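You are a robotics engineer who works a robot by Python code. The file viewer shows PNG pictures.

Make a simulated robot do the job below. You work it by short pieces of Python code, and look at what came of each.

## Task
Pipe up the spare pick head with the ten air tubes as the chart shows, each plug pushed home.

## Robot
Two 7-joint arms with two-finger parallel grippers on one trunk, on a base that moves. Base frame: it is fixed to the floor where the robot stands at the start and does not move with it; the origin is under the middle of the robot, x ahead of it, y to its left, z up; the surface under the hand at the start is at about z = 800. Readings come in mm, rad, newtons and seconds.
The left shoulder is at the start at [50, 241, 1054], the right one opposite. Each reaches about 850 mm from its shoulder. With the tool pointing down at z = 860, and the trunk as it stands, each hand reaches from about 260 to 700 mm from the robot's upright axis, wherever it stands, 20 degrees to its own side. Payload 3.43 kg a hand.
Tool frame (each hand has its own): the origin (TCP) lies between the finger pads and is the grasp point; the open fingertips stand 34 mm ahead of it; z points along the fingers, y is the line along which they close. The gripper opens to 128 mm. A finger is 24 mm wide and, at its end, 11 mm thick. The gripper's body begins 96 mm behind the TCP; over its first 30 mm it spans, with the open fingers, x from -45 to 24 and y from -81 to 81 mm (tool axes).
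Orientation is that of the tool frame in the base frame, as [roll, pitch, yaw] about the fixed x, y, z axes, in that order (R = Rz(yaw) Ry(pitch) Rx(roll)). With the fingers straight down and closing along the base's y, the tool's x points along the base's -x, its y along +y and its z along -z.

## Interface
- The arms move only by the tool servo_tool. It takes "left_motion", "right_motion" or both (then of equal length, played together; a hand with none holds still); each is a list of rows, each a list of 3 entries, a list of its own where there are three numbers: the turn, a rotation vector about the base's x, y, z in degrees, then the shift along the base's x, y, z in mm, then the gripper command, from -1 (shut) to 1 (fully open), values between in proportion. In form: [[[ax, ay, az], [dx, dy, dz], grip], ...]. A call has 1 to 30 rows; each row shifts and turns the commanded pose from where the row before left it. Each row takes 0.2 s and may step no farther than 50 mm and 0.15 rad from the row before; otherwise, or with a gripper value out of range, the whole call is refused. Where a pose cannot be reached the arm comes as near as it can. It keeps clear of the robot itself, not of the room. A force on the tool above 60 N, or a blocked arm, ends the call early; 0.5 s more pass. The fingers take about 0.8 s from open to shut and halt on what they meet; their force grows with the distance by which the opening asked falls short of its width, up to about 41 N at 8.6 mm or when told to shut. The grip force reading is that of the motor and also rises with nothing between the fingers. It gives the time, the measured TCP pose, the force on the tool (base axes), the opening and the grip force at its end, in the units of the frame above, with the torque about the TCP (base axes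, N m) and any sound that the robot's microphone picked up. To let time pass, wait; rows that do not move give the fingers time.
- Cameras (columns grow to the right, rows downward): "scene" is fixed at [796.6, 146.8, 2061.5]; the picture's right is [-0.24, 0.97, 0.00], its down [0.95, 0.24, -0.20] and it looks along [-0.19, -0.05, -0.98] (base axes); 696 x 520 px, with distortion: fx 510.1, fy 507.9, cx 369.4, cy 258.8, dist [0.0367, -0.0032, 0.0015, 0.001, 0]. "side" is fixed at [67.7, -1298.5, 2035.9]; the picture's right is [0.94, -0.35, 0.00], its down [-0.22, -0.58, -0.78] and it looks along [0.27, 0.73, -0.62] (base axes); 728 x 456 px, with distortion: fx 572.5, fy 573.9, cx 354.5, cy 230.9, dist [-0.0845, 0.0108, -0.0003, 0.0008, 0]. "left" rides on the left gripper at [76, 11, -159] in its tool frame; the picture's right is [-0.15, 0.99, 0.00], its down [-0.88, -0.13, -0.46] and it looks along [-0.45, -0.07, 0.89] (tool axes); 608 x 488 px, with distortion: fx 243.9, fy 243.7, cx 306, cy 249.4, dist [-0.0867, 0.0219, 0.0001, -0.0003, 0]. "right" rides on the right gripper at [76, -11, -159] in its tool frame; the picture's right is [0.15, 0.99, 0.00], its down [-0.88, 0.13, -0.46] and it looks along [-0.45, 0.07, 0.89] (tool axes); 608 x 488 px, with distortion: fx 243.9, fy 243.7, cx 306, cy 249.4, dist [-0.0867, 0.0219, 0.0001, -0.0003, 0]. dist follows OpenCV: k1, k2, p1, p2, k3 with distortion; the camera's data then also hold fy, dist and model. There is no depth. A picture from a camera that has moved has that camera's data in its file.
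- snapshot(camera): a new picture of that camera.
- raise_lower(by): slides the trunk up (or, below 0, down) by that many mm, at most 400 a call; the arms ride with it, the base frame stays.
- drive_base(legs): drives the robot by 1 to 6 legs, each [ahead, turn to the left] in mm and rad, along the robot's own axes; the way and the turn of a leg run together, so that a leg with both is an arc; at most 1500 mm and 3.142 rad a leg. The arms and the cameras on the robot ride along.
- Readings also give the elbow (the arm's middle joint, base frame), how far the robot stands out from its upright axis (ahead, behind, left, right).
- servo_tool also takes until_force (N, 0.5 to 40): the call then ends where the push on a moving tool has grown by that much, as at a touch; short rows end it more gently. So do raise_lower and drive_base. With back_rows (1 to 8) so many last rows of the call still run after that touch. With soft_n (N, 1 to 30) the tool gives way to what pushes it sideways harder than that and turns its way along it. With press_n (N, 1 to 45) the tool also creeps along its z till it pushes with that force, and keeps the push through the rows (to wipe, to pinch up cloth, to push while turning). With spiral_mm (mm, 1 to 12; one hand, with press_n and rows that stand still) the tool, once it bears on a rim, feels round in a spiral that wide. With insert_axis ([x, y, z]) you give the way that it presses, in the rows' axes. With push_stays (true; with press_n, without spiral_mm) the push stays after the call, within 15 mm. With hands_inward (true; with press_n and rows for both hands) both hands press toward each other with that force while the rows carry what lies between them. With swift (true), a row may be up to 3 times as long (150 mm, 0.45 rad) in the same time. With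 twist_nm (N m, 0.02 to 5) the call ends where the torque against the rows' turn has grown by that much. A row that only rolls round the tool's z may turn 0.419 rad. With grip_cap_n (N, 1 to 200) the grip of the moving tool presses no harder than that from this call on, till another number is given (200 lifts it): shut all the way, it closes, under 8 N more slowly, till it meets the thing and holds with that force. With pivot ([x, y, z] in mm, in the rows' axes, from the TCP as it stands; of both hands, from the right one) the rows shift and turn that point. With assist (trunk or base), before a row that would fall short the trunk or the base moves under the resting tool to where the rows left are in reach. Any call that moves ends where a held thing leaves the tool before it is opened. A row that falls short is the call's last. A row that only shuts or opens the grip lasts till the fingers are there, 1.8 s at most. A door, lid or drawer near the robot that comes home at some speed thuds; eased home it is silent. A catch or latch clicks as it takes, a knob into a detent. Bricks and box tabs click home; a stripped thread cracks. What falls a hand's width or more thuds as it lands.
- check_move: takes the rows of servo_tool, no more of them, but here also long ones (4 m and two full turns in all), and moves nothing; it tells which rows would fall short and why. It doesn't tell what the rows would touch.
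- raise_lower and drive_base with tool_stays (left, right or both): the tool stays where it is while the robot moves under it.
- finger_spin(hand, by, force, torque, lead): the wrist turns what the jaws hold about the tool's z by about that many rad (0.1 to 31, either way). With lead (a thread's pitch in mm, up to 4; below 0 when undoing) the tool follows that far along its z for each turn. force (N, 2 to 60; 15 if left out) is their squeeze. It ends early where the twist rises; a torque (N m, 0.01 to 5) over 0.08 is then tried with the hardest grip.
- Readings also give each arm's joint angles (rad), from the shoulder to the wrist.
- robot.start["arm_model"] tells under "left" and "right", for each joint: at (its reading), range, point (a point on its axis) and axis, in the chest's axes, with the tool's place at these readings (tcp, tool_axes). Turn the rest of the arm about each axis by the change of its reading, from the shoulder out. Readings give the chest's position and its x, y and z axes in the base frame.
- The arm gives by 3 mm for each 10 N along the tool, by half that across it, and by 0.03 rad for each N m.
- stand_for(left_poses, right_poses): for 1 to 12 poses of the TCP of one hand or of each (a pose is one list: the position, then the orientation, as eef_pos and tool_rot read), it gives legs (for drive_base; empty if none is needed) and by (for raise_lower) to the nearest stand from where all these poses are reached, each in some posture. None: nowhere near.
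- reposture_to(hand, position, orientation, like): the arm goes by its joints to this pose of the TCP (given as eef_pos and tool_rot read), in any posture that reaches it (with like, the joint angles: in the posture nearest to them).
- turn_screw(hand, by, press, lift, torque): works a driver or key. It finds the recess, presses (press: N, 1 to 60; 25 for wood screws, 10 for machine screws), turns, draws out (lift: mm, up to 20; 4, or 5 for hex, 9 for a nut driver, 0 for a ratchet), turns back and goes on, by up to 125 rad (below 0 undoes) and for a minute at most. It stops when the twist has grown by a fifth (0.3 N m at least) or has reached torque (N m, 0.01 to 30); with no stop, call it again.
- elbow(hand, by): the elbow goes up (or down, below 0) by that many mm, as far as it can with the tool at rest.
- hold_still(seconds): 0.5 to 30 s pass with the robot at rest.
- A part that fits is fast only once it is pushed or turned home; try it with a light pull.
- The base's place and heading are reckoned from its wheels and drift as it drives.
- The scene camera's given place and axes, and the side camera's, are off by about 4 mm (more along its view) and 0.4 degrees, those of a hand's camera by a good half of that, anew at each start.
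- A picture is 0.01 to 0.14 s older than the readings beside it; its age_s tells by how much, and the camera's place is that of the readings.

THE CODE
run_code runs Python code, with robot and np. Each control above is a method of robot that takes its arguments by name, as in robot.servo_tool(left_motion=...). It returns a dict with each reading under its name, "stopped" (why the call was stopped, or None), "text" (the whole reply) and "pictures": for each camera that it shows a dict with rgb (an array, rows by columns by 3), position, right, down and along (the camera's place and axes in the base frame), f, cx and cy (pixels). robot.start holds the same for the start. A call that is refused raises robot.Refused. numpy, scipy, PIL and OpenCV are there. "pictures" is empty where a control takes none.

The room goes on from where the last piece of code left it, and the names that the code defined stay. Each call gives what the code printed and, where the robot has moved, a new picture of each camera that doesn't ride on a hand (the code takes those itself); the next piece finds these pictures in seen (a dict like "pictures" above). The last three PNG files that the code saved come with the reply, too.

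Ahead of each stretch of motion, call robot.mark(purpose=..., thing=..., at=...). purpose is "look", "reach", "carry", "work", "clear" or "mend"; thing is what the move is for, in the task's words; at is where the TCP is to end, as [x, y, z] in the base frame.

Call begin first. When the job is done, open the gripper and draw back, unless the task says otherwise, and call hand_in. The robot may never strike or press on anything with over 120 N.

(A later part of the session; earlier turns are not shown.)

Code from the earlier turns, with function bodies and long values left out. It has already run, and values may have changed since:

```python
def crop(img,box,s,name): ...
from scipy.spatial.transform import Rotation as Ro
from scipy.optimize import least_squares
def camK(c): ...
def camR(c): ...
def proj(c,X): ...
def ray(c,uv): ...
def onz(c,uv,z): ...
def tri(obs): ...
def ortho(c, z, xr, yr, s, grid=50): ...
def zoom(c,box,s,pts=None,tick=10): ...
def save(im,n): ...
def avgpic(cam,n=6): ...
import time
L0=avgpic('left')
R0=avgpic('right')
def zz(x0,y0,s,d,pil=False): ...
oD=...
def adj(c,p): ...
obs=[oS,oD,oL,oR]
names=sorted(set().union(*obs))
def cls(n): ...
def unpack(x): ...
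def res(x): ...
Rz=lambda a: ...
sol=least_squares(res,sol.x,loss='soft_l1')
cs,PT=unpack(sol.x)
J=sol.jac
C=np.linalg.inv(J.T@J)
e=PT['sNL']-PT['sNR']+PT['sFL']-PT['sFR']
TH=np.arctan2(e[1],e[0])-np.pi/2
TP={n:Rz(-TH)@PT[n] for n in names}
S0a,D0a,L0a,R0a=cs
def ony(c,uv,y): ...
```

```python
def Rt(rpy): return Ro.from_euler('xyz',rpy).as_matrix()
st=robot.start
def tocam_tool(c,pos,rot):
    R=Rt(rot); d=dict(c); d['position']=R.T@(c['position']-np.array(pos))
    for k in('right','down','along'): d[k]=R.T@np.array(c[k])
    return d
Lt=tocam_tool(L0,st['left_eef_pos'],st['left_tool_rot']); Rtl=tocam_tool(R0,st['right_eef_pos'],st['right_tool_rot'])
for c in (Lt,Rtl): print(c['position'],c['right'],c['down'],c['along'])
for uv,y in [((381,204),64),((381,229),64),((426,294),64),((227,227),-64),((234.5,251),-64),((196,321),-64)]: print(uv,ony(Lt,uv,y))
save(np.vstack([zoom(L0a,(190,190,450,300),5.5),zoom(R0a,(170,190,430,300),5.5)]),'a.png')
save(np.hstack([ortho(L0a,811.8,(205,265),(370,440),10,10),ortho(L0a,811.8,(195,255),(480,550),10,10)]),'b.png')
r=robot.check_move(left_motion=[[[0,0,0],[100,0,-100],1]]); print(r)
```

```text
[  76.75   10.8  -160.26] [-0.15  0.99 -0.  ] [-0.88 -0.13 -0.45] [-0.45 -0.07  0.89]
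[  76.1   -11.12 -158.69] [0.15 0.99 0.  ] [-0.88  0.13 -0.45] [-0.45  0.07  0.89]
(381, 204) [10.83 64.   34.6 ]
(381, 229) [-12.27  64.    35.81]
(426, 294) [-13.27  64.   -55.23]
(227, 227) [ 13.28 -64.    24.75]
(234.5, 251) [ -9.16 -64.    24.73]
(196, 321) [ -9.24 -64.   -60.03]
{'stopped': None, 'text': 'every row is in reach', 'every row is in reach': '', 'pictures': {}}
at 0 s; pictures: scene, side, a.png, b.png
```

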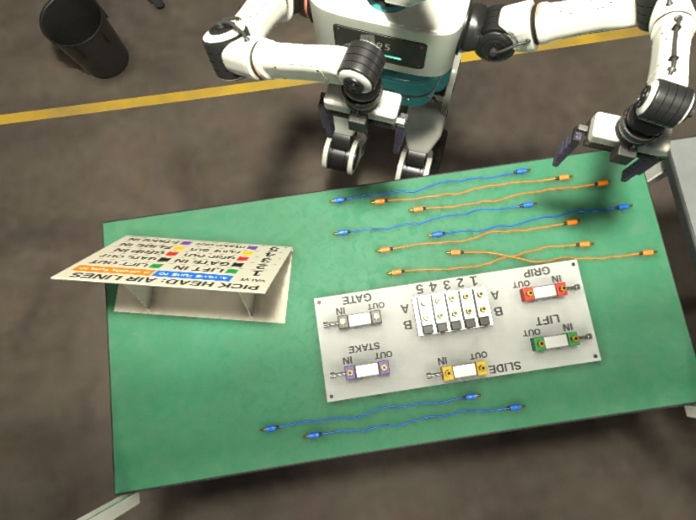

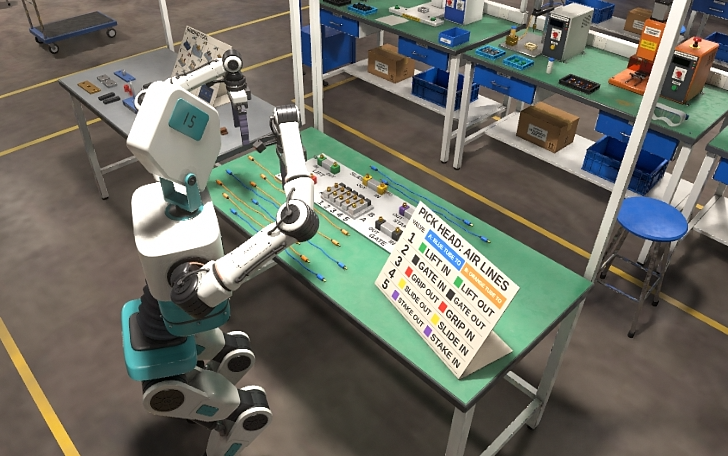

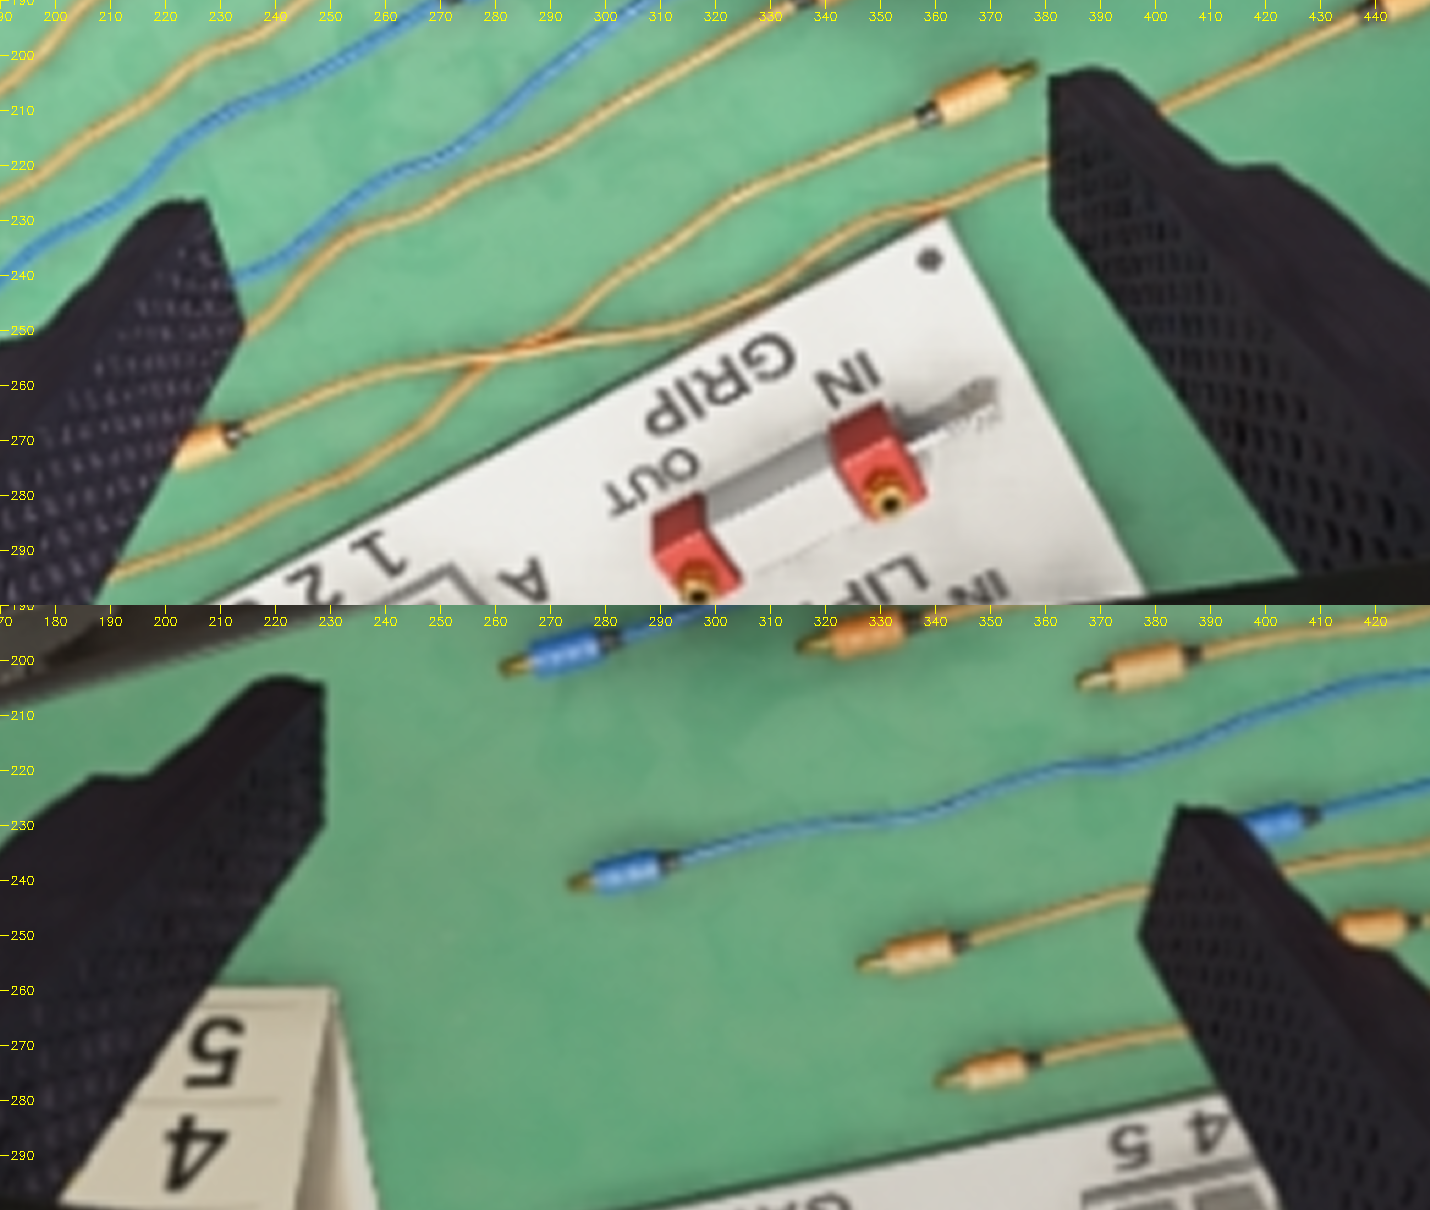

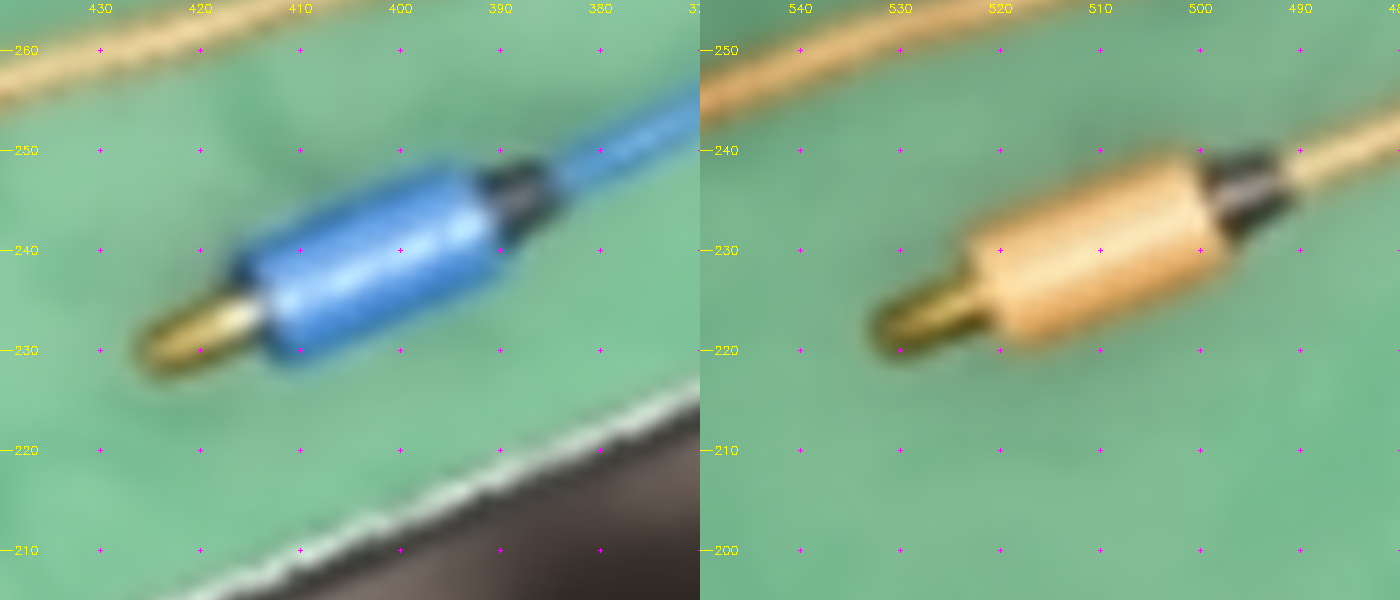

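```python
AM=robot.start['arm_model']
def skew(a): return np.array([[0,-a[2],a[1]],[a[2],0,-a[0]],[-a[1],a[0],0]])
KM={}
for h in AM:
    m=AM[h]; ax=np.array(m['axis']); ax/=np.linalg.norm(ax,axis=1)[:,None]
    T=np.array(m['tool_axes']); 
    KM[h]=dict(q0=np.array(m['at']),lo=np.array(m['range'])[:,0],hi=np.array(m['range'])[:,1],p=np.array(m['point']),a=ax,K=[skew(a) for a in ax],tcp=np.array(m['tcp']),R=Ro.from_matrix(T.T).as_matrix())
I3=np.eye(3)
def fk(h,q):
    m=KM[h]; R=I3; t=np.zeros(3); ps=np.zeros((7,3)); As=np.zeros((7,3))
    for i in range(7):
        ps[i]=R@m['p'][i]+t; As[i]=R@m['a'][i]
        d=q[i]-m['q0'][i]; K=m['K'][i]; Ri=I3+np.sin(d)*K+(1-np.cos(d))*(K@K)
        t=t+R@(m['p'][i]-Ri@m['p'][i]); R=R@Ri
    return R@m['tcp']+t,R@m['R'],ps,As
def rotlog(R):
    v=np.array([R[2,1]-R[1,2],R[0,2]-R[2,0],R[1,0]-R[0,1]])/2; s=np.linalg.norm(v); c=(np.trace(R)-1)/2
    if s<1e-6: return v if c>0 else Ro.from_matrix(R).as_rotvec()
    return v/s*np.arctan2(s,c)
def ik(h,p,R,q,it=60,null=0.05,marg=0.02):
    m=KM[h]; q=np.array(q,float); mid=(m['lo']+m['hi'])/2; half=(m['hi']-m['lo'])/2
    for k in range(it):
        x,Rc,ps,As=fk(h,q); e=np.r_[(p-x)/300,rotlog(R@Rc.T)]
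        J=np.vstack([np.cross(As,x-ps).T/300,As.T])
        s=(q-mid)/half; w=np.ones(7)
        g=-(s**7)/half*null*4 if k<it-8 else 0*s
        for rep in range(2):
            Jw=J*w; Ji=Jw.T@np.linalg.inv(Jw@Jw.T+1e-3*np.eye(6))
            dq=w*(Ji@e+(w*g-Ji@(Jw@(w*g))))
            bad=((q+dq>m['hi']-marg)&(dq>0))|((q+dq<m['lo']+marg)&(dq<0))
            if not (bad&(w>0)).any(): break
            w=np.where(bad,0,w)
        n=np.abs(dq).max()
        if n>0.3: dq*=0.3/n
        q=np.clip(q+dq,m['lo']+marg,m['hi']-marg)
        if n<2e-4 and np.linalg.norm(e)<1e-3: break
    x,Rc,ps,As=fk(h,q)
    return q,np.linalg.norm(p-x),np.linalg.norm(rotlog(R@Rc.T)),ps
ALPHA=np.radians(42)
def Rpick(yaw,al=None,roll=0):
    al=ALPHA if al is None else al
    d=np.array([np.cos(yaw),np.sin(yaw),0]); Z=np.array([0,0,1.])
    z=np.cos(al)*d-np.sin(al)*Z; x=np.sin(al)*d+np.cos(al)*Z
    return Ro.from_rotvec(d*roll).as_matrix()@np.c_[x,np.cross(z,x),z]
def Rins(yaw,al=None):
    al=ALPHA if al is None else al
    f=np.array([np.cos(yaw),np.sin(yaw),0]); Z=np.array([0,0,1.])   # f: the way the fingers point, level part
    z=-np.cos(al)*Z+np.sin(al)*f; x=-np.sin(al)*Z-np.cos(al)*f
    return np.c_[x,np.cross(z,x),z]
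# sleeve centre in tool frame: 5 mm above the lowest fingertip corner
def gp(al=None,hh=5.2,sh=0):
    al=ALPHA if al is None else al
    corner=np.array([-12,0,34.]); up=np.array([np.cos(al),0,-np.sin(al)]); d=np.array([np.sin(al),0,np.cos(al)])
    return corner+up*hh+d*sh
print(gp())
def chestf(stand,p,R):
    X,Y,hd,Zc=stand; Q=Rz(-hd); return Q@(np.array(p)-[X,Y,Zc]),Q@R
seeds={h:[KM[h]['q0'],np.array([0.9,0.7,0,1.2,0,0,0.]),np.array([1.5,1.0,-1.0*(1 if h=='right' else -1),1.2,0,0.5,0.])] for h in KM}
def feas(h,stand,p,R,n=6):
    pc,Rc=chestf(stand,p,R); best=None; rng=np.random.default_rng(0); m=KM[h]
    w=pc-236*Rc[:,2]
    if np.linalg.norm(w-m['p'][1])>612: return None
    for s in seeds[h]+[rng.uniform(m['lo'],m['hi'])*0.7 for i in range(n-3)]:
        q,ep,er,ps=ik(h,pc,Rc,s)
        if ep<1 and er<0.01:
            mg=np.minimum(q-m['lo'],m['hi']-q).min()
            if best is None or mg>best[0]: best=(mg,q,ps)
    return best
t=time.time()
stand=(130,55,0,1080)
for i in range(1,9):
  for e_,yaw in (('L',np.pi/2),('R',-np.pi/2)):
    R=Rpick(yaw); p=TP[f'T{i}{e_}']-R@gp(); out=[]
    for h in KM:
        b=feas(h,stand,p,R); out.append(None if b is None else (round(b[0],2),b[1].round(1),b[2][3].round()))
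    print(i,e_,out)
print(time.time()-t)
```

```text
[-8.14  0.   30.52]
1 L [None, (np.float64(0.44), array([ 1.4,  0.1, -1.7,  2.1, -2.3,  0.8,  0.6]), array([ 354., -248.,  -63.]))]
1 R [(np.float64(0.42), array([ 1.1,  0. , -1.5,  2. , -2.3,  1. ,  0.3]), array([ 320.,  226., -152.])), (np.float64(0.21), array([ 1.9,  0.2, -2.2,  2.3, -1.3,  1.7, -2.8]), array([ 342., -280.,   98.]))]
2 L [None, (np.float64(0.19), array([ 1.4, -0.2, -1.7,  1.6, -2.1,  0.7,  0.4]), array([ 343., -158.,  -60.]))]
2 R [(np.float64(0.3), array([ 0.7,  0.3, -1.1,  2.2, -2.2,  1.3, -0. ]), array([ 248.,  305., -231.])), (np.float64(0.19), array([ 1.9, -0.1, -2.1,  2. , -1.2,  1.8, -2.8]), array([ 347., -196.,   80.]))]
3 L [None, None]
3 R [(np.float64(0.23), array([ 0.8,  0.7, -1.1,  2.3, -1.9,  1. , -0.2]), array([ 246.,  421., -161.])), (np.float64(0.03), array([ 1.8, -0.3, -2. ,  1.5, -1.2,  1.9, -3. ]), array([ 336., -131.,   50.]))]
4 L [None, (np.float64(0.56), array([ 1.4,  0.2, -1.7,  1.8, -1.9,  0.7,  0.2]), array([ 354., -269.,  -55.]))]
4 R [(np.float64(0.45), array([ 1.2,  0. , -1.5,  1.7, -2. ,  0.9,  0.1]), array([ 339.,  237., -113.])), None]
5 L [(np.float64(0.18), array([ 0.3, -0.2,  0.2,  2.1,  2. ,  1.8,  0.7]), array([ 168.,  179., -281.])), None]
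5 R [(np.float64(0.44), array([ 1.1,  0.8, -1.3,  2.1, -1.6,  0.9, -0.5]), array([ 257.,  447., -107.])), None]
6 L [(np.float64(0.02), array([ 0.3, -0.4, -0.1,  1.9,  1.8,  2. ,  1. ]), array([ 159.,  124., -266.])), (np.float64(0.23), array([ 1.3, -0.2, -1.6,  1.3, -1.7,  0.7, -0.2]), array([ 344., -167.,  -67.]))]
6 R [(np.float64(0.72), array([ 1.1,  0.3, -1.3,  1.8, -1.8,  0.9, -0.2]), array([ 323.,  325., -123.])), None]
7 L [(np.float64(0.04), array([ 0.5, -0.3, -0. ,  1.7,  1.9,  2. ,  1. ]), array([ 208.,  144., -249.])), (np.float64(0.09), array([ 1.4, -0.3, -1.5,  0.9, -1.4,  0.7, -0.6]), array([ 332., -127.,  -61.]))]
7 R [(np.float64(0.75), array([ 1.3,  0.4, -1.4,  1.6, -1.5,  0.8, -0.5]), array([335., 330., -87.])), None]
8 L [(np.float64(0.27), array([ 0.7, -0.1,  0.3,  1.6, -1.1, -1.7, -2.2]), array([ 254.,  211., -232.])), None]
8 R [(np.float64(0.63), array([ 1. ,  0.8, -1.1,  1.9, -1.4,  1. , -0.7]), array([ 251.,  449., -114.])), None]
1.7964255809783936
at 0 s; pictures: none, as the robot has not moved
```

```python
ALPHA=np.radians(40)
GP=gp(hh=4.8,sh=3.0); print(GP)   # sleeve centre in the tool frame
def rv(Ra,Rb): return np.degrees(rotlog(Rb@Ra.T))
def pose_pick(c,yaw,up=0):
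    R=Rpick(yaw); return np.array(c)+[0,0,up]-R@GP,R
def pose_ins(port,yaw,up=0):
    R=Rins(yaw); return np.array(port)+[0,0,12+up]-R@GP,R
def hypo(h,stand,poses):
    # test a table-frame path from a supposed stand by mapping it on the present one
    p=np.array(st[h+'_eef_pos']);R=Rt(st[h+'_tool_rot']);rows=[]
    for (P_,R_) in poses:
        pc,Rc=chestf(stand,P_,R_); pc=pc+st['chest position']
        rows.append([rv(R,Rc).tolist(),(pc-p).tolist(),-0.5]); p,R=pc,Rc
    try: return robot.check_move(**{h+'_motion':rows})['text']
    except robot.Refused as e: return 'REF '+str(e)
def park(h,stand):
    s=1 if h=='left' else -1; Q=Rz(stand[2]); return Q@np.array([400,s*270,0.])+[stand[0],stand[1],1020],Q@Rpick(-s*np.radians(65))
def job(h,stand,plug,port,yaw):
    y=-np.pi/2 if plug[-1]=='R' else np.pi/2; c=TP[plug]
    return hypo(h,stand,[park(h,stand),pose_pick(c,y,70),pose_pick(c,y),pose_pick(c,y,100),pose_ins(TP[port],np.radians(yaw),120),pose_ins(TP[port],np.radians(yaw)),pose_ins(TP[port],np.radians(yaw),120),park(h,stand)])
d=np.radians
for stand in [(140,80,d(22),1075)]:
    print(stand)
    for a in [('left','T8R','B1',-10),('right','T8L','LIFT_OUT',30),('left','T7R','B3',-10),('right','T7L','GRIP_IN',40),('right','T3L','B4',10),('left','T5R','A1',-10),('right','T5L','LIFT_IN',35),('left','T1R','A3',-10),('right','T1L','GRIP_OUT',40),('left','T4R','A4',-10),('right','T4L','SLIDE_OUT',20)]:
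        print(a,job(a[0],stand,*a[1:]))
for stand in [(140,80,d(-18),1075)]:
    print(stand)
    for a in [('right','T6L','B2',10),('left','T6R','GATE_OUT',-40),('right','T2L','B5',10),('left','T2R','STAKE_IN',-40),('right','T3L','B4',10),('left','T3R','SLIDE_IN',-25)]:
        print(a,job(a[0],stand,*a[1:]))
```

```text
[-6.39  0.   33.21]
(140, 80, np.float64(0.3839724354387525), 1075)
('left', 'T8R', 'B1', -10) left hand would fall short: row 2, 3, 4, 5, 6, 7, 8 (row 2: joint 1, 2 at its end (1 is at the shoulder); short by 108.0 mm and 0.192 rad; another posture of the arm reaches the last pose; with assist the robot looks for a place from which the rows are in reach)
('right', 'T8L', 'LIFT_OUT', 30) every row is in reach
('left', 'T7R', 'B3', -10) left hand would fall short: row 2, 3, 4, 5, 6, 7, 8 (row 2: the arm would meet the other arm; short by 283.0 mm and 0.401 rad; another posture of the arm reaches the last pose; with assist the robot looks for a place from which the rows are in reach)
('right', 'T7L', 'GRIP_IN', 40) every row is in reach
('right', 'T3L', 'B4', 10) every row is in reach
('left', 'T5R', 'A1', -10) left hand would fall short: row 2, 3, 4, 5, 6, 7, 8 (row 2: the arm would meet the other arm; short by 143.0 mm and 0.262 rad; another posture of the arm reaches the last pose; with assist the robot looks for a place from which the rows are in reach)
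('right', 'T5L', 'LIFT_IN', 35) every row is in reach
('left', 'T1R', 'A3', -10) left hand would fall short: row 2, 3, 4, 5, 6, 7, 8 (row 2: joint 2, 4, 7 at its end (1 is at the shoulder); short by 322.0 mm and 0.384 rad; another posture of the arm reaches the last pose; with assist the robot looks for a place from which the rows are in reach)
('right', 'T1L', 'GRIP_OUT', 40) right hand would fall short: row 2, 3, 4 (row 2: joint 4 at its end (1 is at the shoulder); short by 188.0 mm and 0.017 rad; another posture of the arm reaches the last pose; with assist the robot looks for a place from which the rows are in reach)
('left', 'T4R', 'A4', -10) left hand would fall short: row 2, 3, 4, 5, 6, 7, 8 (row 2: joint 2, 7 at its end (1 is at the shoulder); short by 322.0 mm and 0.384 rad; another posture of the arm reaches the last pose; with assist the robot looks for a place from which the rows are in reach)
('right', 'T4L', 'SLIDE_OUT', 20) every row is in reach
(140, 80, np.float64(-0.3141592653589793), 1075)
('right', 'T6L', 'B2', 10) right hand would fall short: row 2, 3, 4, 5, 6, 7 (row 2: the arm would meet the robot's body; short by 38.0 mm and 0.035 rad; another posture of the arm reaches the last pose; with assist the robot looks for a place from which the rows are in reach)
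('left', 'T6R', 'GATE_OUT', -40) left hand would fall short: row 2, 3, 4, 5, 6, 7, 8 (row 2: joint 2, 7 at its end (1 is at the shoulder); short by 33.0 mm and 0.0 rad; another posture of the arm reaches the last pose; with assist the robot looks for a place from which the rows are in reach)
('right', 'T2L', 'B5', 10) right hand would fall short: row 2, 3, 4, 5 (row 2: the arm would meet the robot's body; short by 155.0 mm and 0.175 rad; another posture of the arm reaches the last pose; with assist the robot looks for a place from which the rows are in reach)
('left', 'T2R', 'STAKE_IN', -40) left hand would fall short: row 2, 3, 4, 5, 6, 7, 8 (row 2: joint 4 at its end (1 is at the shoulder); short by 151.0 mm and 0.052 rad; another posture of the arm reaches the last pose; with assist the robot looks for a place from which the rows are in reach)
('right', 'T3L', 'B4', 10) right hand would fall short: row 2, 3, 4, 5 (row 2: the arm would meet the robot's body; short by 124.0 mm and 0.122 rad; another posture of the arm reaches the last pose; with assist the robot looks for a place from which the rows are in reach)
('left', 'T3R', 'SLIDE_IN', -25) left hand would fall short: row 2, 3, 4, 5, 6, 7, 8 (row 2: joint 4 at its end (1 is at the shoulder); short by 94.0 mm and 0.035 rad; another posture of the arm reaches the last pose; with assist the robot looks for a place from which the rows are in reach)
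at 0 s; pictures: scene, side
```

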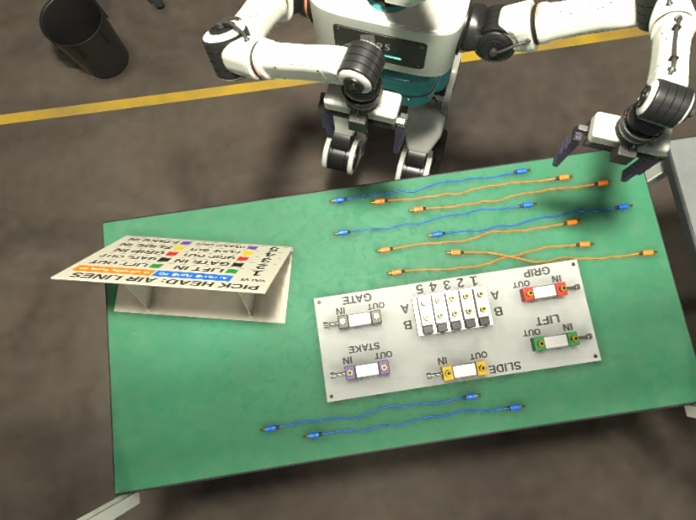

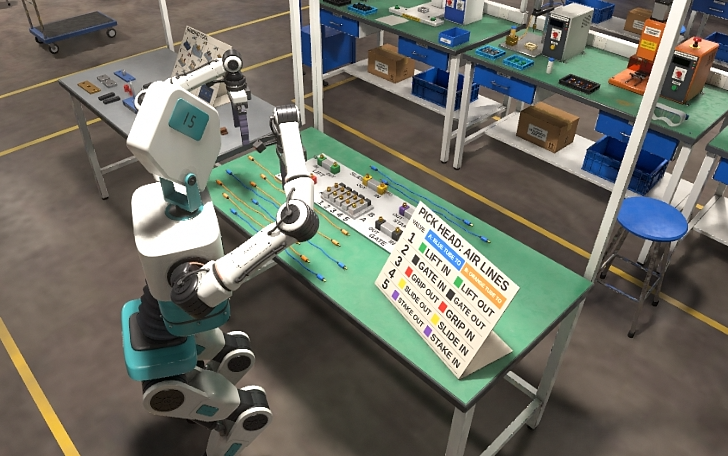

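```python
Mi=np.diag([1,-1,1.])
def hypo(h,stand,poses):
    p=np.array(st['right_eef_pos']);R=Rt(st['right_tool_rot']);rows=[]
    for (P_,R_) in poses:
        pc,Rc=chestf(stand,P_,R_)
        if h=='left': pc=Mi@pc; Rc=Mi@Rc@Mi
        pc=pc+st['chest position']
        rows.append([rv(R,Rc).tolist(),(pc-p).tolist(),-0.5]); p,R=pc,Rc
    try: t=robot.check_move(right_motion=rows)['text']
    except robot.Refused as e: return 'REF '+str(e)
    if t.startswith('every'): return 'ok'
    return t.replace('right hand would fall short: ','').replace(' (1 is at the shoulder)','').split('; another')[0].split('; with')[0]
jobs1=[('left','T8R','B1',-10),('right','T8L','LIFT_OUT',30),('left','T7R','B3',-10),('right','T7L','GRIP_IN',40),('left','T5R','A1',-10),('right','T5L','LIFT_IN',35),('left','T1R','A3',-10),('right','T1L','GRIP_OUT',40),('left','T4R','A4',-10),('right','T4L','SLIDE_OUT',20)]
jobs2=[('right','T6L','B2',10),('left','T6R','GATE_OUT',-40),('right','T2L','B5',10),('left','T2R','STAKE_IN',-40),('right','T3L','B4',10),('left','T3R','SLIDE_IN',-25)]
t=time.time()
for stand in [(70,100,d(15),1075),(70,150,d(0),1075),(80,100,d(-15),1075)]:
    print(np.round(stand,2))
    for a in jobs1+jobs2: print('  ',a,job(a[0],stand,*a[1:]))
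print(time.time()-t)
```

```text
[  70.    100.      0.26 1075.  ]
   ('left', 'T8R', 'B1', -10) ok
   ('right', 'T8L', 'LIFT_OUT', 30) row 2, 3, 4, 5, 6, 7, 8 (row 2: the arm would meet the robot's body; short by 45.0 mm and 0.017 rad
   ('left', 'T7R', 'B3', -10) row 3, 5, 6, 7, 8 (row 3: the arm would meet the robot's body; short by 17.0 mm and 0.0 rad
   ('right', 'T7L', 'GRIP_IN', 40) ok
   ('left', 'T5R', 'A1', -10) ok
   ('right', 'T5L', 'LIFT_IN', 35) ok
   ('left', 'T1R', 'A3', -10) row 2, 3, 4, 5, 6, 7, 8 (row 2: the arm would meet the robot's body; short by 8.0 mm and 0.0 rad
   ('right', 'T1L', 'GRIP_OUT', 40) ok
   ('left', 'T4R', 'A4', -10) row 2, 3, 4, 5, 6, 7, 8 (row 2: the arm would meet the robot's body; short by 29.0 mm and 0.035 rad
   ('right', 'T4L', 'SLIDE_OUT', 20) ok
   ('right', 'T6L', 'B2', 10) ok
   ('left', 'T6R', 'GATE_OUT', -40) row 5, 6, 7, 8 (row 5: the arm would meet the robot's body; short by 149.0 mm and 2.217 rad
   ('right', 'T2L', 'B5', 10) ok
   ('left', 'T2R', 'STAKE_IN', -40) row 5, 6, 7, 8 (row 5: the arm would meet the robot's body; short by 322.0 mm and 1.955 rad
   ('right', 'T3L', 'B4', 10) ok
   ('left', 'T3R', 'SLIDE_IN', -25) row 5, 6, 7, 8 (row 5: the arm would meet the robot's body; short by 217.0 mm and 1.309 rad
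[  70.  150.    0. 1075.]
   ('left', 'T8R', 'B1', -10) ok
   ('right', 'T8L', 'LIFT_OUT', 30) row 2, 3, 4, 5, 6, 7, 8 (row 2: the arm would meet the robot's body; short by 91.0 mm and 0.07 rad
   ('left', 'T7R', 'B3', -10) ok
   ('right', 'T7L', 'GRIP_IN', 40) ok
   ('left', 'T5R', 'A1', -10) ok
   ('right', 'T5L', 'LIFT_IN', 35) row 2, 3, 4, 5, 6, 7, 8 (row 2: the arm would meet the robot's body; short by 6.0 mm and 0.0 rad
   ('left', 'T1R', 'A3', -10) ok
   ('right', 'T1L', 'GRIP_OUT', 40) ok
   ('left', 'T4R', 'A4', -10) row 5, 6, 7, 8 (row 5: the arm would meet the robot's body; short by 203.0 mm and 1.641 rad
   ('right', 'T4L', 'SLIDE_OUT', 20) ok
   ('right', 'T6L', 'B2', 10) ok
   ('left', 'T6R', 'GATE_OUT', -40) row 5, 6, 7, 8 (row 5: the arm would meet the robot's body; short by 107.0 mm and 1.588 rad
   ('right', 'T2L', 'B5', 10) ok
   ('left', 'T2R', 'STAKE_IN', -40) row 5, 6, 7, 8 (row 5: the arm would meet the robot's body; short by 271.0 mm and 1.623 rad
   ('right', 'T3L', 'B4', 10) ok
   ('left', 'T3R', 'SLIDE_IN', -25) row 5, 6, 7, 8 (row 5: the arm would meet the robot's body; short by 133.0 mm and 0.785 rad
[  80.    100.     -0.26 1075.  ]
   ('left', 'T8R', 'B1', -10) ok
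   ('right', 'T8L', 'LIFT_OUT', 30) row 2, 3, 4, 5, 6, 7, 8 (row 2: the arm would meet the robot's body; short by 214.0 mm and 0.175 rad
   ('left', 'T7R', 'B3', -10) ok
   ('right', 'T7L', 'GRIP_IN', 40) row 2, 3, 4, 5, 6, 7, 8 (row 2: the arm would meet the robot's body; short by 71.0 mm and 0.07 rad
   ('left', 'T5R', 'A1', -10) ok
   ('right', 'T5L', 'LIFT_IN', 35) row 2, 3, 4, 5, 6, 7, 8 (row 2: the arm would meet the robot's body; short by 141.0 mm and 0.122 rad
   ('left', 'T1R', 'A3', -10) ok
   ('right', 'T1L', 'GRIP_OUT', 40) ok
   ('left', 'T4R', 'A4', -10) ok
   ('right', 'T4L', 'SLIDE_OUT', 20) row 5, 6, 7, 8 (row 5: the arm would meet the robot's body; short by 219.0 mm and 1.222 rad
   ('right', 'T6L', 'B2', 10) row 2, 3, 4, 5, 6, 7 (row 2: the arm would meet the robot's body; short by 25.0 mm and 0.035 rad
   ('left', 'T6R', 'GATE_OUT', -40) ok
   ('right', 'T2L', 'B5', 10) ok
   ('left', 'T2R', 'STAKE_IN', -40) row 5, 6, 7, 8 (row 5: the arm would meet the robot's body; short by 99.0 mm and 0.593 rad
   ('right', 'T3L', 'B4', 10) row 2, 3, 4, 5 (row 2: the arm would meet the robot's body; short by 92.0 mm and 0.087 rad
   ('left', 'T3R', 'SLIDE_IN', -25) ok
23.046772480010986
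at 0 s; pictures: scene, side
```

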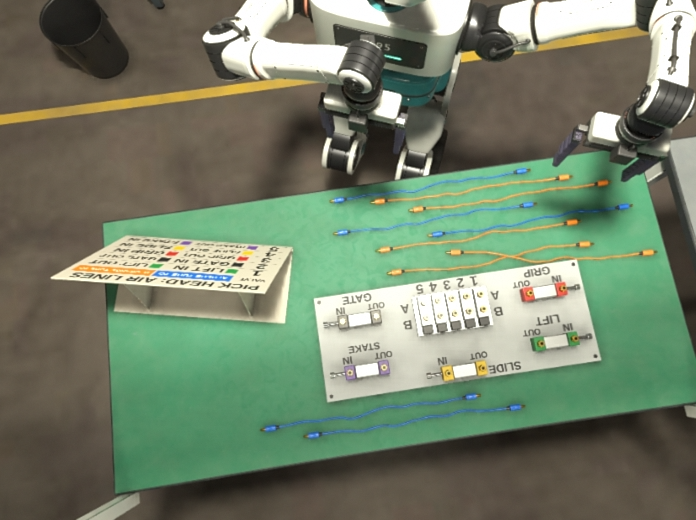

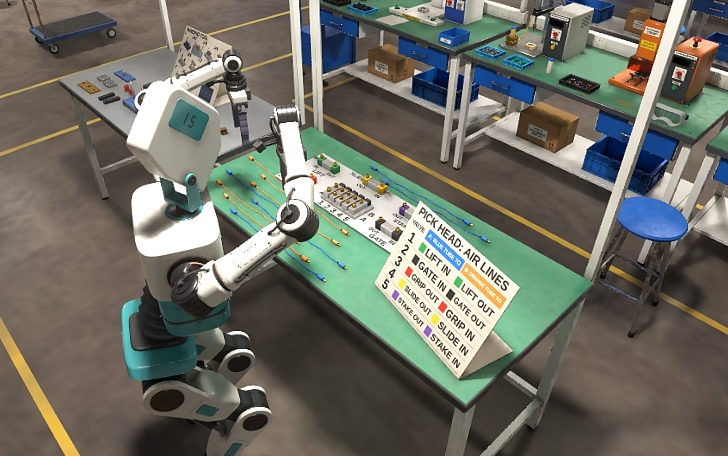

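```python
import itertools
def onx(c,uv,x):
    dd=ray(c,uv)[0]; return c['position']+dd*(x-c['position'][0])/dd[0]
print('finger outline',[onx(Lt,uv,11).round(1) for uv in [(381,204),(388,202),(393,204),(413,220),(423,220),(450,242),(470,262)]])
G=np.array([(X,Y,d(hh)) for X in range(20,221,10) for Y in range(-60,281,10) for hh in range(-40,41,5)],float)
def region(h,w,body=None,ang=33):
    c,s=np.cos(G[:,2]),np.sin(G[:,2]); dx=w[0]-G[:,0];dy=w[1]-G[:,1]; x=c*dx+s*dy;y=-s*dx+c*dy
    if h=='left': y=-y
    r=np.sqrt((x-50)**2+(y+241)**2+(w[2]-1075)**2); a=np.degrees(np.arctan2(y+241,x-50))
    ok=(r>320)&(r<588)&(a<np.where(r>480,ang,ang+14))&(x>285)
    if body is not None:
        dx=body[0]-G[:,0];dy=body[1]-G[:,1]; ok&=(c*dx+s*dy)>285
    return ok
def mask(plug,port,c=None):
    h='left' if plug[-1]=='R' else 'right'; p,R=pose_pick(TP[plug] if c is None else c,-np.pi/2 if h=='left' else np.pi/2)
    m=region(h,p-236*R[:,2],p-110*R[:,2]); mm=np.zeros(len(G),bool)
    for y in ([-15,0,15] if len(port)==2 else range(-60,61,10)):
        p,R=pose_ins(TP[port],d(y),40); mm|=region(h,p-236*R[:,2])
    return m&mm
conn={'A1':'LIFT_IN','B1':'LIFT_OUT','A2':'GATE_IN','B2':'GATE_OUT','A3':'GRIP_OUT','B3':'GRIP_IN','A4':'SLIDE_OUT','B4':'SLIDE_IN','A5':'STAKE_OUT','B5':'STAKE_IN'}
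opts={}
for tb,row in [(8,'B'),(7,'B'),(6,'B'),(3,'B'),(2,'B'),(5,'A'),(4,'A'),(1,'A')]:
    for v in '12345':
        b=row+v; cy=conn[b]
        for pl,pr in ([(cy,b)] if v in '13' else [(b,cy)] if v in '25' else [(cy,b),(b,cy)]):
            dl=np.linalg.norm((TP[pl]-TP[f'T{tb}R'])[:2]); dr=np.linalg.norm((TP[pr]-TP[f'T{tb}L'])[:2])
            ml,mr=mask(f'T{tb}L',pl),mask(f'T{tb}R',pr)
            opts[(tb,b,pl)]=(ml,mr,dl,dr)
            both=ml&mr
            print(tb,'L>',pl,'R>',pr,'span if L first',int(dl),'R first',int(dr),ml.sum(),mr.sum(),both.sum(),(G[both].mean(0)*[1,1,57.3]).round() if both.any() else '')
```

```text
finger outline [array([11. , 63.9, 34.1]), array([11. , 70.5, 36.8]), array([11. , 72.6, 30.1]), array([11. , 74. , -7.8]), array([ 11. ,  79.9, -10. ]), array([ 11. ,  80.1, -44.3]), array([ 11. ,  78.5, -65.5])]
8 L> LIFT_OUT R> B1 span if L first 291 R first 443 2675 5449 71 [186.  28.  31.]
8 L> B2 R> GATE_OUT span if L first 153 R first 691 1036 2756 0 
8 L> GRIP_IN R> B3 span if L first 263 R first 510 2675 4225 0 
8 L> SLIDE_IN R> B4 span if L first 296 R first 544 2675 3578 0 
8 L> B4 R> SLIDE_IN span if L first 169 R first 585 653 3062 0 
8 L> B5 R> STAKE_IN span if L first 185 R first 789 601 568 0 
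7 L> LIFT_OUT R> B1 span if L first 375 R first 315 5043 6006 620 [170. 119.   5.]
7 L> B2 R> GATE_OUT span if L first 196 R first 551 3900 4370 7 [220.  81.   3.]
7 L> GRIP_IN R> B3 span if L first 395 R first 378 5266 5766 292 [189. 138.  -0.]
7 L> SLIDE_IN R> B4 span if L first 269 R first 410 5160 5276 98 [196. 174.  -8.]
7 L> B4 R> SLIDE_IN span if L first 150 R first 474 3156 4781 252 [199. 176.  -6.]
7 L> B5 R> STAKE_IN span if L first 134 R first 661 2842 1592 0 
6 L> LIFT_OUT R> B1 span if L first 429 R first 329 4607 5436 902 [167. 111.   4.]
6 L> B2 R> GATE_OUT span if L first 252 R first 549 4371 3519 35 [163. 190. -14.]
6 L> GRIP_IN R> B3 span if L first 434 R first 387 4837 5134 682 [162. 111.   4.]
6 L> SLIDE_IN R> B4 span if L first 333 R first 417 4809 4470 363 [171. 107.   1.]
6 L> B4 R> SLIDE_IN span if L first 212 R first 496 3630 3860 536 [173. 153.  -4.]
6 L> B5 R> STAKE_IN span if L first 198 R first 668 3305 763 0 
3 L> LIFT_OUT R> B1 span if L first 436 R first 462 2455 2103 19 [104. 136.   9.]
3 L> B2 R> GATE_OUT span if L first 286 R first 673 2010 549 0 
3 L> GRIP_IN R> B3 span if L first 396 R first 518 2508 1332 1 [ 50. 280. -15.]
3 L> SLIDE_IN R> B4 span if L first 411 R first 547 2452 961 0 
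3 L> B4 R> SLIDE_IN span if L first 278 R first 629 1628 140 0 
3 L> B5 R> STAKE_IN span if L first 279 R first 796 1507 0 0 
2 L> LIFT_OUT R> B1 span if L first 518 R first 413 1764 1959 144 [76. 44. 14.]
2 L> B2 R> GATE_OUT span if L first 353 R first 603 2276 954 0 
2 L> GRIP_IN R> B3 span if L first 491 R first 462 2169 1546 147 [ 48. 173.  -6.]
2 L> SLIDE_IN R> B4 span if L first 455 R first 488 1943 1282 1 [40. 50.  5.]
2 L> B4 R> SLIDE_IN span if L first 327 R first 585 2130 512 0 
2 L> B5 R> STAKE_IN span if L first 319 R first 733 2001 0 0 
5 L> LIFT_IN R> A1 span if L first 403 R first 441 3057 4328 68 [137. 178.   8.]
5 L> A2 R> GATE_IN span if L first 173 R first 762 1183 737 0 
5 L> GRIP_OUT R> A3 span if L first 262 R first 505 3145 3034 0 
5 L> SLIDE_OUT R> A4 span if L first 341 R first 537 3142 2414 0 
5 L> A4 R> SLIDE_OUT span if L first 173 R first 552 809 2879 11 [146. 256.  -5.]
5 L> A5 R> STAKE_OUT span if L first 182 R first 727 709 521 0 
4 L> LIFT_IN R> A1 span if L first 607 R first 273 1290 3079 0 
4 L> A2 R> GATE_IN span if L first 342 R first 554 3869 2201 203 [124. 171. -24.]
4 L> GRIP_OUT R> A3 span if L first 477 R first 321 3507 3408 504 [106.  63.  -2.]
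4 L> SLIDE_OUT R> A4 span if L first 469 R first 347 2768 3396 400 [118.  56.  -1.]
4 L> A4 R> SLIDE_OUT span if L first 291 R first 430 3885 3183 775 [113. 119. -13.]
4 L> A5 R> STAKE_OUT span if L first 267 R first 549 3620 2069 240 [136. 160. -22.]
1 L> LIFT_IN R> A1 span if L first 657 R first 350 20 1599 0 
1 L> A2 R> GATE_IN span if L first 398 R first 599 1330 901 0 
1 L> GRIP_OUT R> A3 span if L first 520 R first 389 1138 1600 218 [42. 63. -1.]
1 L> SLIDE_OUT R> A4 span if L first 539 R first 411 497 1567 7 [ 66. -41.  14.]
1 L> A4 R> SLIDE_OUT span if L first 356 R first 514 1425 1320 260 [ 50. 200. -25.]
1 L> A5 R> STAKE_OUT span if L first 337 R first 612 1428 509 0
at 0 s; pictures: none, as the robot has not moved
```

```python
FL=np.diag([-1,-1,1.])
def RP(yaw,mode,al=None): return Rpick(yaw,al)@(FL if mode==2 else I3)
def RI(yaw,mode,al=None): return Rins(yaw,al)@(FL if mode==2 else I3)
def GPm(mode): return (FL if mode==2 else I3)@GP
def pose_pick(c,yaw,up=0,mode=1):
    R=RP(yaw,mode); return np.array(c)+[0,0,up]-R@GPm(mode),R
def pose_ins(port,yaw,up=0,mode=1):
    R=RI(yaw,mode); return np.array(port)+[0,0,12+up]-R@GPm(mode),R
def job(stand,plug,port,yaw,mode):
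    y=-np.pi/2 if plug[-1]=='R' else np.pi/2; c=TP[plug]
    a=pose_ins([650,120,858],d(-10),120,1); b=pose_pick([550,0,812],-np.pi/2,150,1)
    return hypo('left',stand,[b,pose_pick(c,y,70,mode),pose_pick(c,y,0,mode),pose_pick(c,y,100,mode),pose_ins(TP[port],d(yaw),100,mode),pose_ins(TP[port],d(yaw),0,mode),pose_ins(TP[port],d(yaw),100,mode),b])
J_=[('T8L','LIFT_OUT',0),('T8R','B1',0),('T7L','GRIP_IN',10),('T7R','B3',0),('T6L','B4',0),('T6R','SLIDE_IN',-15),('T3L','B5',0),('T3R','STAKE_IN',-35),('T2L','B2',0),('T2R','GATE_OUT',-30),('T5L','LIFT_IN',10),('T5R','A1',0),('T4L','A2',0),('T4R','GATE_IN',-35),('T1L','GRIP_OUT',0),('T1R','A3',0)]
for stand in [(75,-31,-TH,1130),(75,-31,-TH,1200)]:
    print(stand)
    for a in J_:
        for mode in ((1,2) if a[0][-1]=='L' else (1,)): print('  ',a,mode,job(stand,*a,mode))
```

```text
(75, -31, np.float64(-0.3972882619082232), 1130)
   ('T8L', 'LIFT_OUT', 0) 1 row 2, 5, 6, 7, 8 (row 2: joint 4 at its end; short by 315.0 mm and 1.955 rad
   ('T8L', 'LIFT_OUT', 0) 2 ok
   ('T8R', 'B1', 0) 1 ok
   ('T7L', 'GRIP_IN', 10) 1 row 2, 3, 4, 5, 6, 7, 8 (row 2: joint 4 at its end; short by 270.0 mm and 2.356 rad
   ('T7L', 'GRIP_IN', 10) 2 ok
   ('T7R', 'B3', 0) 1 ok
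   ('T6L', 'B4', 0) 1 row 2, 3, 4, 5 (row 2: joint 4 at its end; short by 268.0 mm and 2.461 rad
   ('T6L', 'B4', 0) 2 row 2, 4 (row 2: joint 3, 6 at its end; short by 9.0 mm and 0.035 rad
   ('T6R', 'SLIDE_IN', -15) 1 ok
   ('T3L', 'B5', 0) 1 row 2, 3, 4, 5 (row 2: joint 4 at its end; short by 365.0 mm and 2.531 rad
   ('T3L', 'B5', 0) 2 ok
   ('T3R', 'STAKE_IN', -35) 1 ok
   ('T2L', 'B2', 0) 1 row 2, 3, 4, 5 (row 2: joint 4 at its end; short by 310.0 mm and 2.601 rad
   ('T2L', 'B2', 0) 2 row 2, 3, 4, 5 (row 2: joint 4, 6 at its end; short by 81.0 mm and 0.384 rad
   ('T2R', 'GATE_OUT', -30) 1 row 2, 3, 4, 5 (row 2: joint 4 at its end; short by 31.0 mm and 0.0 rad
   ('T5L', 'LIFT_IN', 10) 1 row 2, 3, 4, 5, 6, 7, 8 (row 2: joint 4 at its end; short by 367.0 mm and 2.426 rad
   ('T5L', 'LIFT_IN', 10) 2 ok
   ('T5R', 'A1', 0) 1 ok
   ('T4L', 'A2', 0) 1 row 2, 3, 4, 5 (row 2: joint 4 at its end; short by 212.0 mm and 2.548 rad
   ('T4L', 'A2', 0) 2 ok
   ('T4R', 'GATE_IN', -35) 1 ok
   ('T1L', 'GRIP_OUT', 0) 1 row 2, 3, 4, 5 (row 2: joint 4 at its end; short by 256.0 mm and 2.635 rad
   ('T1L', 'GRIP_OUT', 0) 2 row 2, 3, 4, 5 (row 2: joint 4 at its end; short by 93.0 mm and 0.541 rad
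   ('T1R', 'A3', 0) 1 ok
(75, -31, np.float64(-0.3972882619082232), 1200)
   ('T8L', 'LIFT_OUT', 0) 1 row 5, 6, 7, 8 (row 5: joint 7 at its end; short by 142.0 mm and 0.873 rad
   ('T8L', 'LIFT_OUT', 0) 2 ok
   ('T8R', 'B1', 0) 1 ok
   ('T7L', 'GRIP_IN', 10) 1 row 2, 3, 4, 5, 6, 7, 8 (row 2: joint 4 at its end; short by 251.0 mm and 2.199 rad
   ('T7L', 'GRIP_IN', 10) 2 ok
   ('T7R', 'B3', 0) 1 ok
   ('T6L', 'B4', 0) 1 row 2, 3, 4, 5, 6, 7, 8 (row 2: joint 4 at its end; short by 259.0 mm and 2.374 rad
   ('T6L', 'B4', 0) 2 ok
   ('T6R', 'SLIDE_IN', -15) 1 ok
   ('T3L', 'B5', 0) 1 row 2, 3, 4, 5 (row 2: joint 4 at its end; short by 352.0 mm and 2.443 rad
   ('T3L', 'B5', 0) 2 ok
   ('T3R', 'STAKE_IN', -35) 1 ok
   ('T2L', 'B2', 0) 1 row 2, 3, 4, 5 (row 2: joint 4 at its end; short by 303.0 mm and 2.531 rad
   ('T2L', 'B2', 0) 2 row 2, 4, 5 (row 2: joint 4, 6 at its end; short by 19.0 mm and 0.087 rad
   ('T2R', 'GATE_OUT', -30) 1 ok
   ('T5L', 'LIFT_IN', 10) 1 row 2, 3, 4, 5, 6, 7, 8 (row 2: joint 4 at its end; short by 347.0 mm and 2.304 rad
   ('T5L', 'LIFT_IN', 10) 2 ok
   ('T5R', 'A1', 0) 1 ok
   ('T4L', 'A2', 0) 1 row 2, 3, 4, 5 (row 2: joint 4 at its end; short by 207.0 mm and 2.478 rad
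   ('T4L', 'A2', 0) 2 ok
   ('T4R', 'GATE_IN', -35) 1 ok
   ('T1L', 'GRIP_OUT', 0) 1 row 2, 3, 4, 5 (row 2: joint 4 at its end; short by 251.0 mm and 2.583 rad
   ('T1L', 'GRIP_OUT', 0) 2 row 2, 4, 5 (row 2: joint 4 at its end; short by 69.0 mm and 0.384 rad
   ('T1R', 'A3', 0) 1 ok
at 0 s; pictures: scene, side
```

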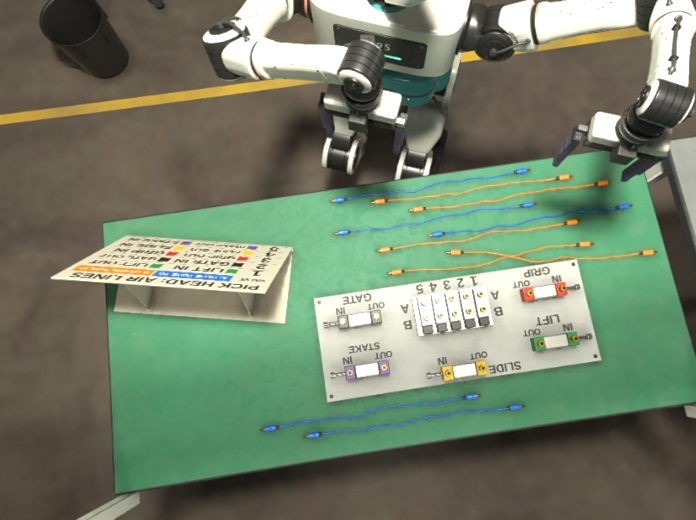

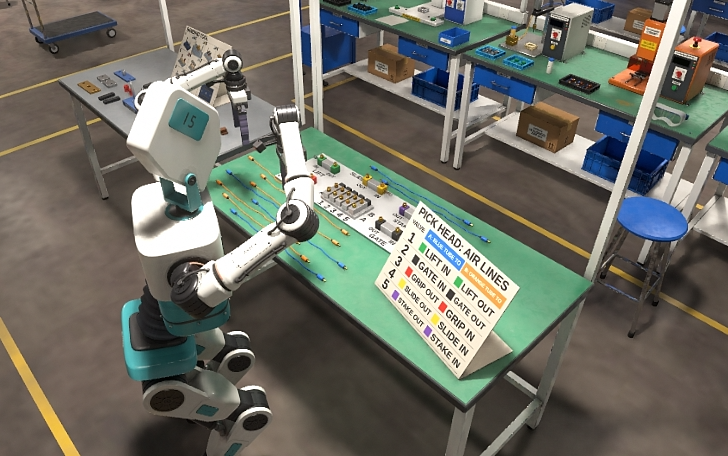

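```python
def hypoL(stand,poses):
    p=np.array(st['left_eef_pos']);R=Rt(st['left_tool_rot']);rows=[]
    for (P_,R_) in poses:
        pc,Rc=chestf(stand,P_,R_); pc=pc+st['chest position']
        rows.append([rv(R,Rc).tolist(),(pc-p).tolist(),-0.5]); p,R=pc,Rc
    Z=[[0,0,0],[0,0,0],-0.5]
    rr=[[[0,0,-40],[-140,-400,-250],1]]+[Z]*len(rows)
    try: t=robot.check_move(left_motion=[Z]+rows,right_motion=rr)['text']
    except robot.Refused as e: return 'REF '+str(e)
    if t.startswith('every'): return 'ok'
    return t.replace(' hand would fall short: ',' ').replace(' (1 is at the shoulder)','').split('; another')[0].split('; with')[0]
def jobL(stand,plug,port,yaw,mode):
    y=-np.pi/2 if plug[-1]=='R' else np.pi/2; c=TP[plug]
    b=pose_pick([550,100,812],-np.pi/2,150,2)
    return hypoL(stand,[b,pose_pick(c,y,50,mode),pose_pick(c,y,0,mode),pose_pick(c,y,60,mode),pose_ins(TP[port],d(yaw),80,mode),pose_ins(TP[port],d(yaw),0,mode),pose_ins(TP[port],d(yaw),80,mode),b])
for stand in [(0,0,-TH,1130),(0,0,-TH,1200)]:
    print(stand)
    for a in J_:
        print('  ',a,'| as is:',jobL(stand,*a,2 if a[0][-1]=='R' else 1),'| other wrist:',job(stand,*a,1 if a[0][-1]=='R' else 2))
```

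```text
(0, 0, np.float64(-0.3972882619082232), 1130)
   ('T8L', 'LIFT_OUT', 0) | as is: ok | other wrist: ok
   ('T8R', 'B1', 0) | as is: ok | other wrist: ok
   ('T7L', 'GRIP_IN', 10) | as is: ok | other wrist: ok
   ('T7R', 'B3', 0) | as is: ok | other wrist: ok
   ('T6L', 'B4', 0) | as is: ok | other wrist: ok
   ('T6R', 'SLIDE_IN', -15) | as is: ok | other wrist: ok
   ('T3L', 'B5', 0) | as is: left row 6, 7, 8 (row 6: joint 1, 2 at its end; short by 10.0 mm and 0.035 rad | other wrist: row 5, 6, 7 (row 5: joint 1, 2 at its end; short by 7.0 mm and 0.017 rad
   ('T3R', 'STAKE_IN', -35) | as is: left row 6, 7, 8 (row 6: joint 7 at its end; short by 17.0 mm and 0.087 rad | other wrist: row 5, 6, 7, 8 (row 5: joint 7 at its end; short by 19.0 mm and 0.105 rad
   ('T2L', 'B2', 0) | as is: left row 5 (row 5: joint 3, 6 at its end; short by 12.0 mm and 0.0 rad | other wrist: row 2, 4, 5 (row 2: joint 3, 6 at its end; short by 20.0 mm and 0.087 rad
   ('T2R', 'GATE_OUT', -30) | as is: ok | other wrist: ok
   ('T5L', 'LIFT_IN', 10) | as is: ok | other wrist: ok
   ('T5R', 'A1', 0) | as is: ok | other wrist: ok
   ('T4L', 'A2', 0) | as is: ok | other wrist: ok
   ('T4R', 'GATE_IN', -35) | as is: ok | other wrist: ok
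   ('T1L', 'GRIP_OUT', 0) | as is: ok | other wrist: ok
   ('T1R', 'A3', 0) | as is: ok | other wrist: ok
(0, 0, np.float64(-0.3972882619082232), 1200)
   ('T8L', 'LIFT_OUT', 0) | as is: ok | other wrist: ok
   ('T8R', 'B1', 0) | as is: ok | other wrist: ok
   ('T7L', 'GRIP_IN', 10) | as is: ok | other wrist: ok
   ('T7R', 'B3', 0) | as is: ok | other wrist: ok
   ('T6L', 'B4', 0) | as is: ok | other wrist: ok
   ('T6R', 'SLIDE_IN', -15) | as is: ok | other wrist: ok
   ('T3L', 'B5', 0) | as is: ok | other wrist: ok
   ('T3R', 'STAKE_IN', -35) | as is: left row 6, 7, 8 (row 6: joint 7 at its end; short by 19.0 mm and 0.105 rad | other wrist: row 5, 6, 7 (row 5: joint 7 at its end; short by 18.0 mm and 0.105 rad
   ('T2L', 'B2', 0) | as is: ok | other wrist: ok
   ('T2R', 'GATE_OUT', -30) | as is: ok | other wrist: ok
   ('T5L', 'LIFT_IN', 10) | as is: ok | other wrist: ok
   ('T5R', 'A1', 0) | as is: ok | other wrist: ok
   ('T4L', 'A2', 0) | as is: ok | other wrist: ok
   ('T4R', 'GATE_IN', -35) | as is: ok | other wrist: ok
   ('T1L', 'GRIP_OUT', 0) | as is: ok | other wrist: ok
   ('T1R', 'A3', 0) | as is: ok | other wrist: ok
at 0 s; pictures: scene, side
```

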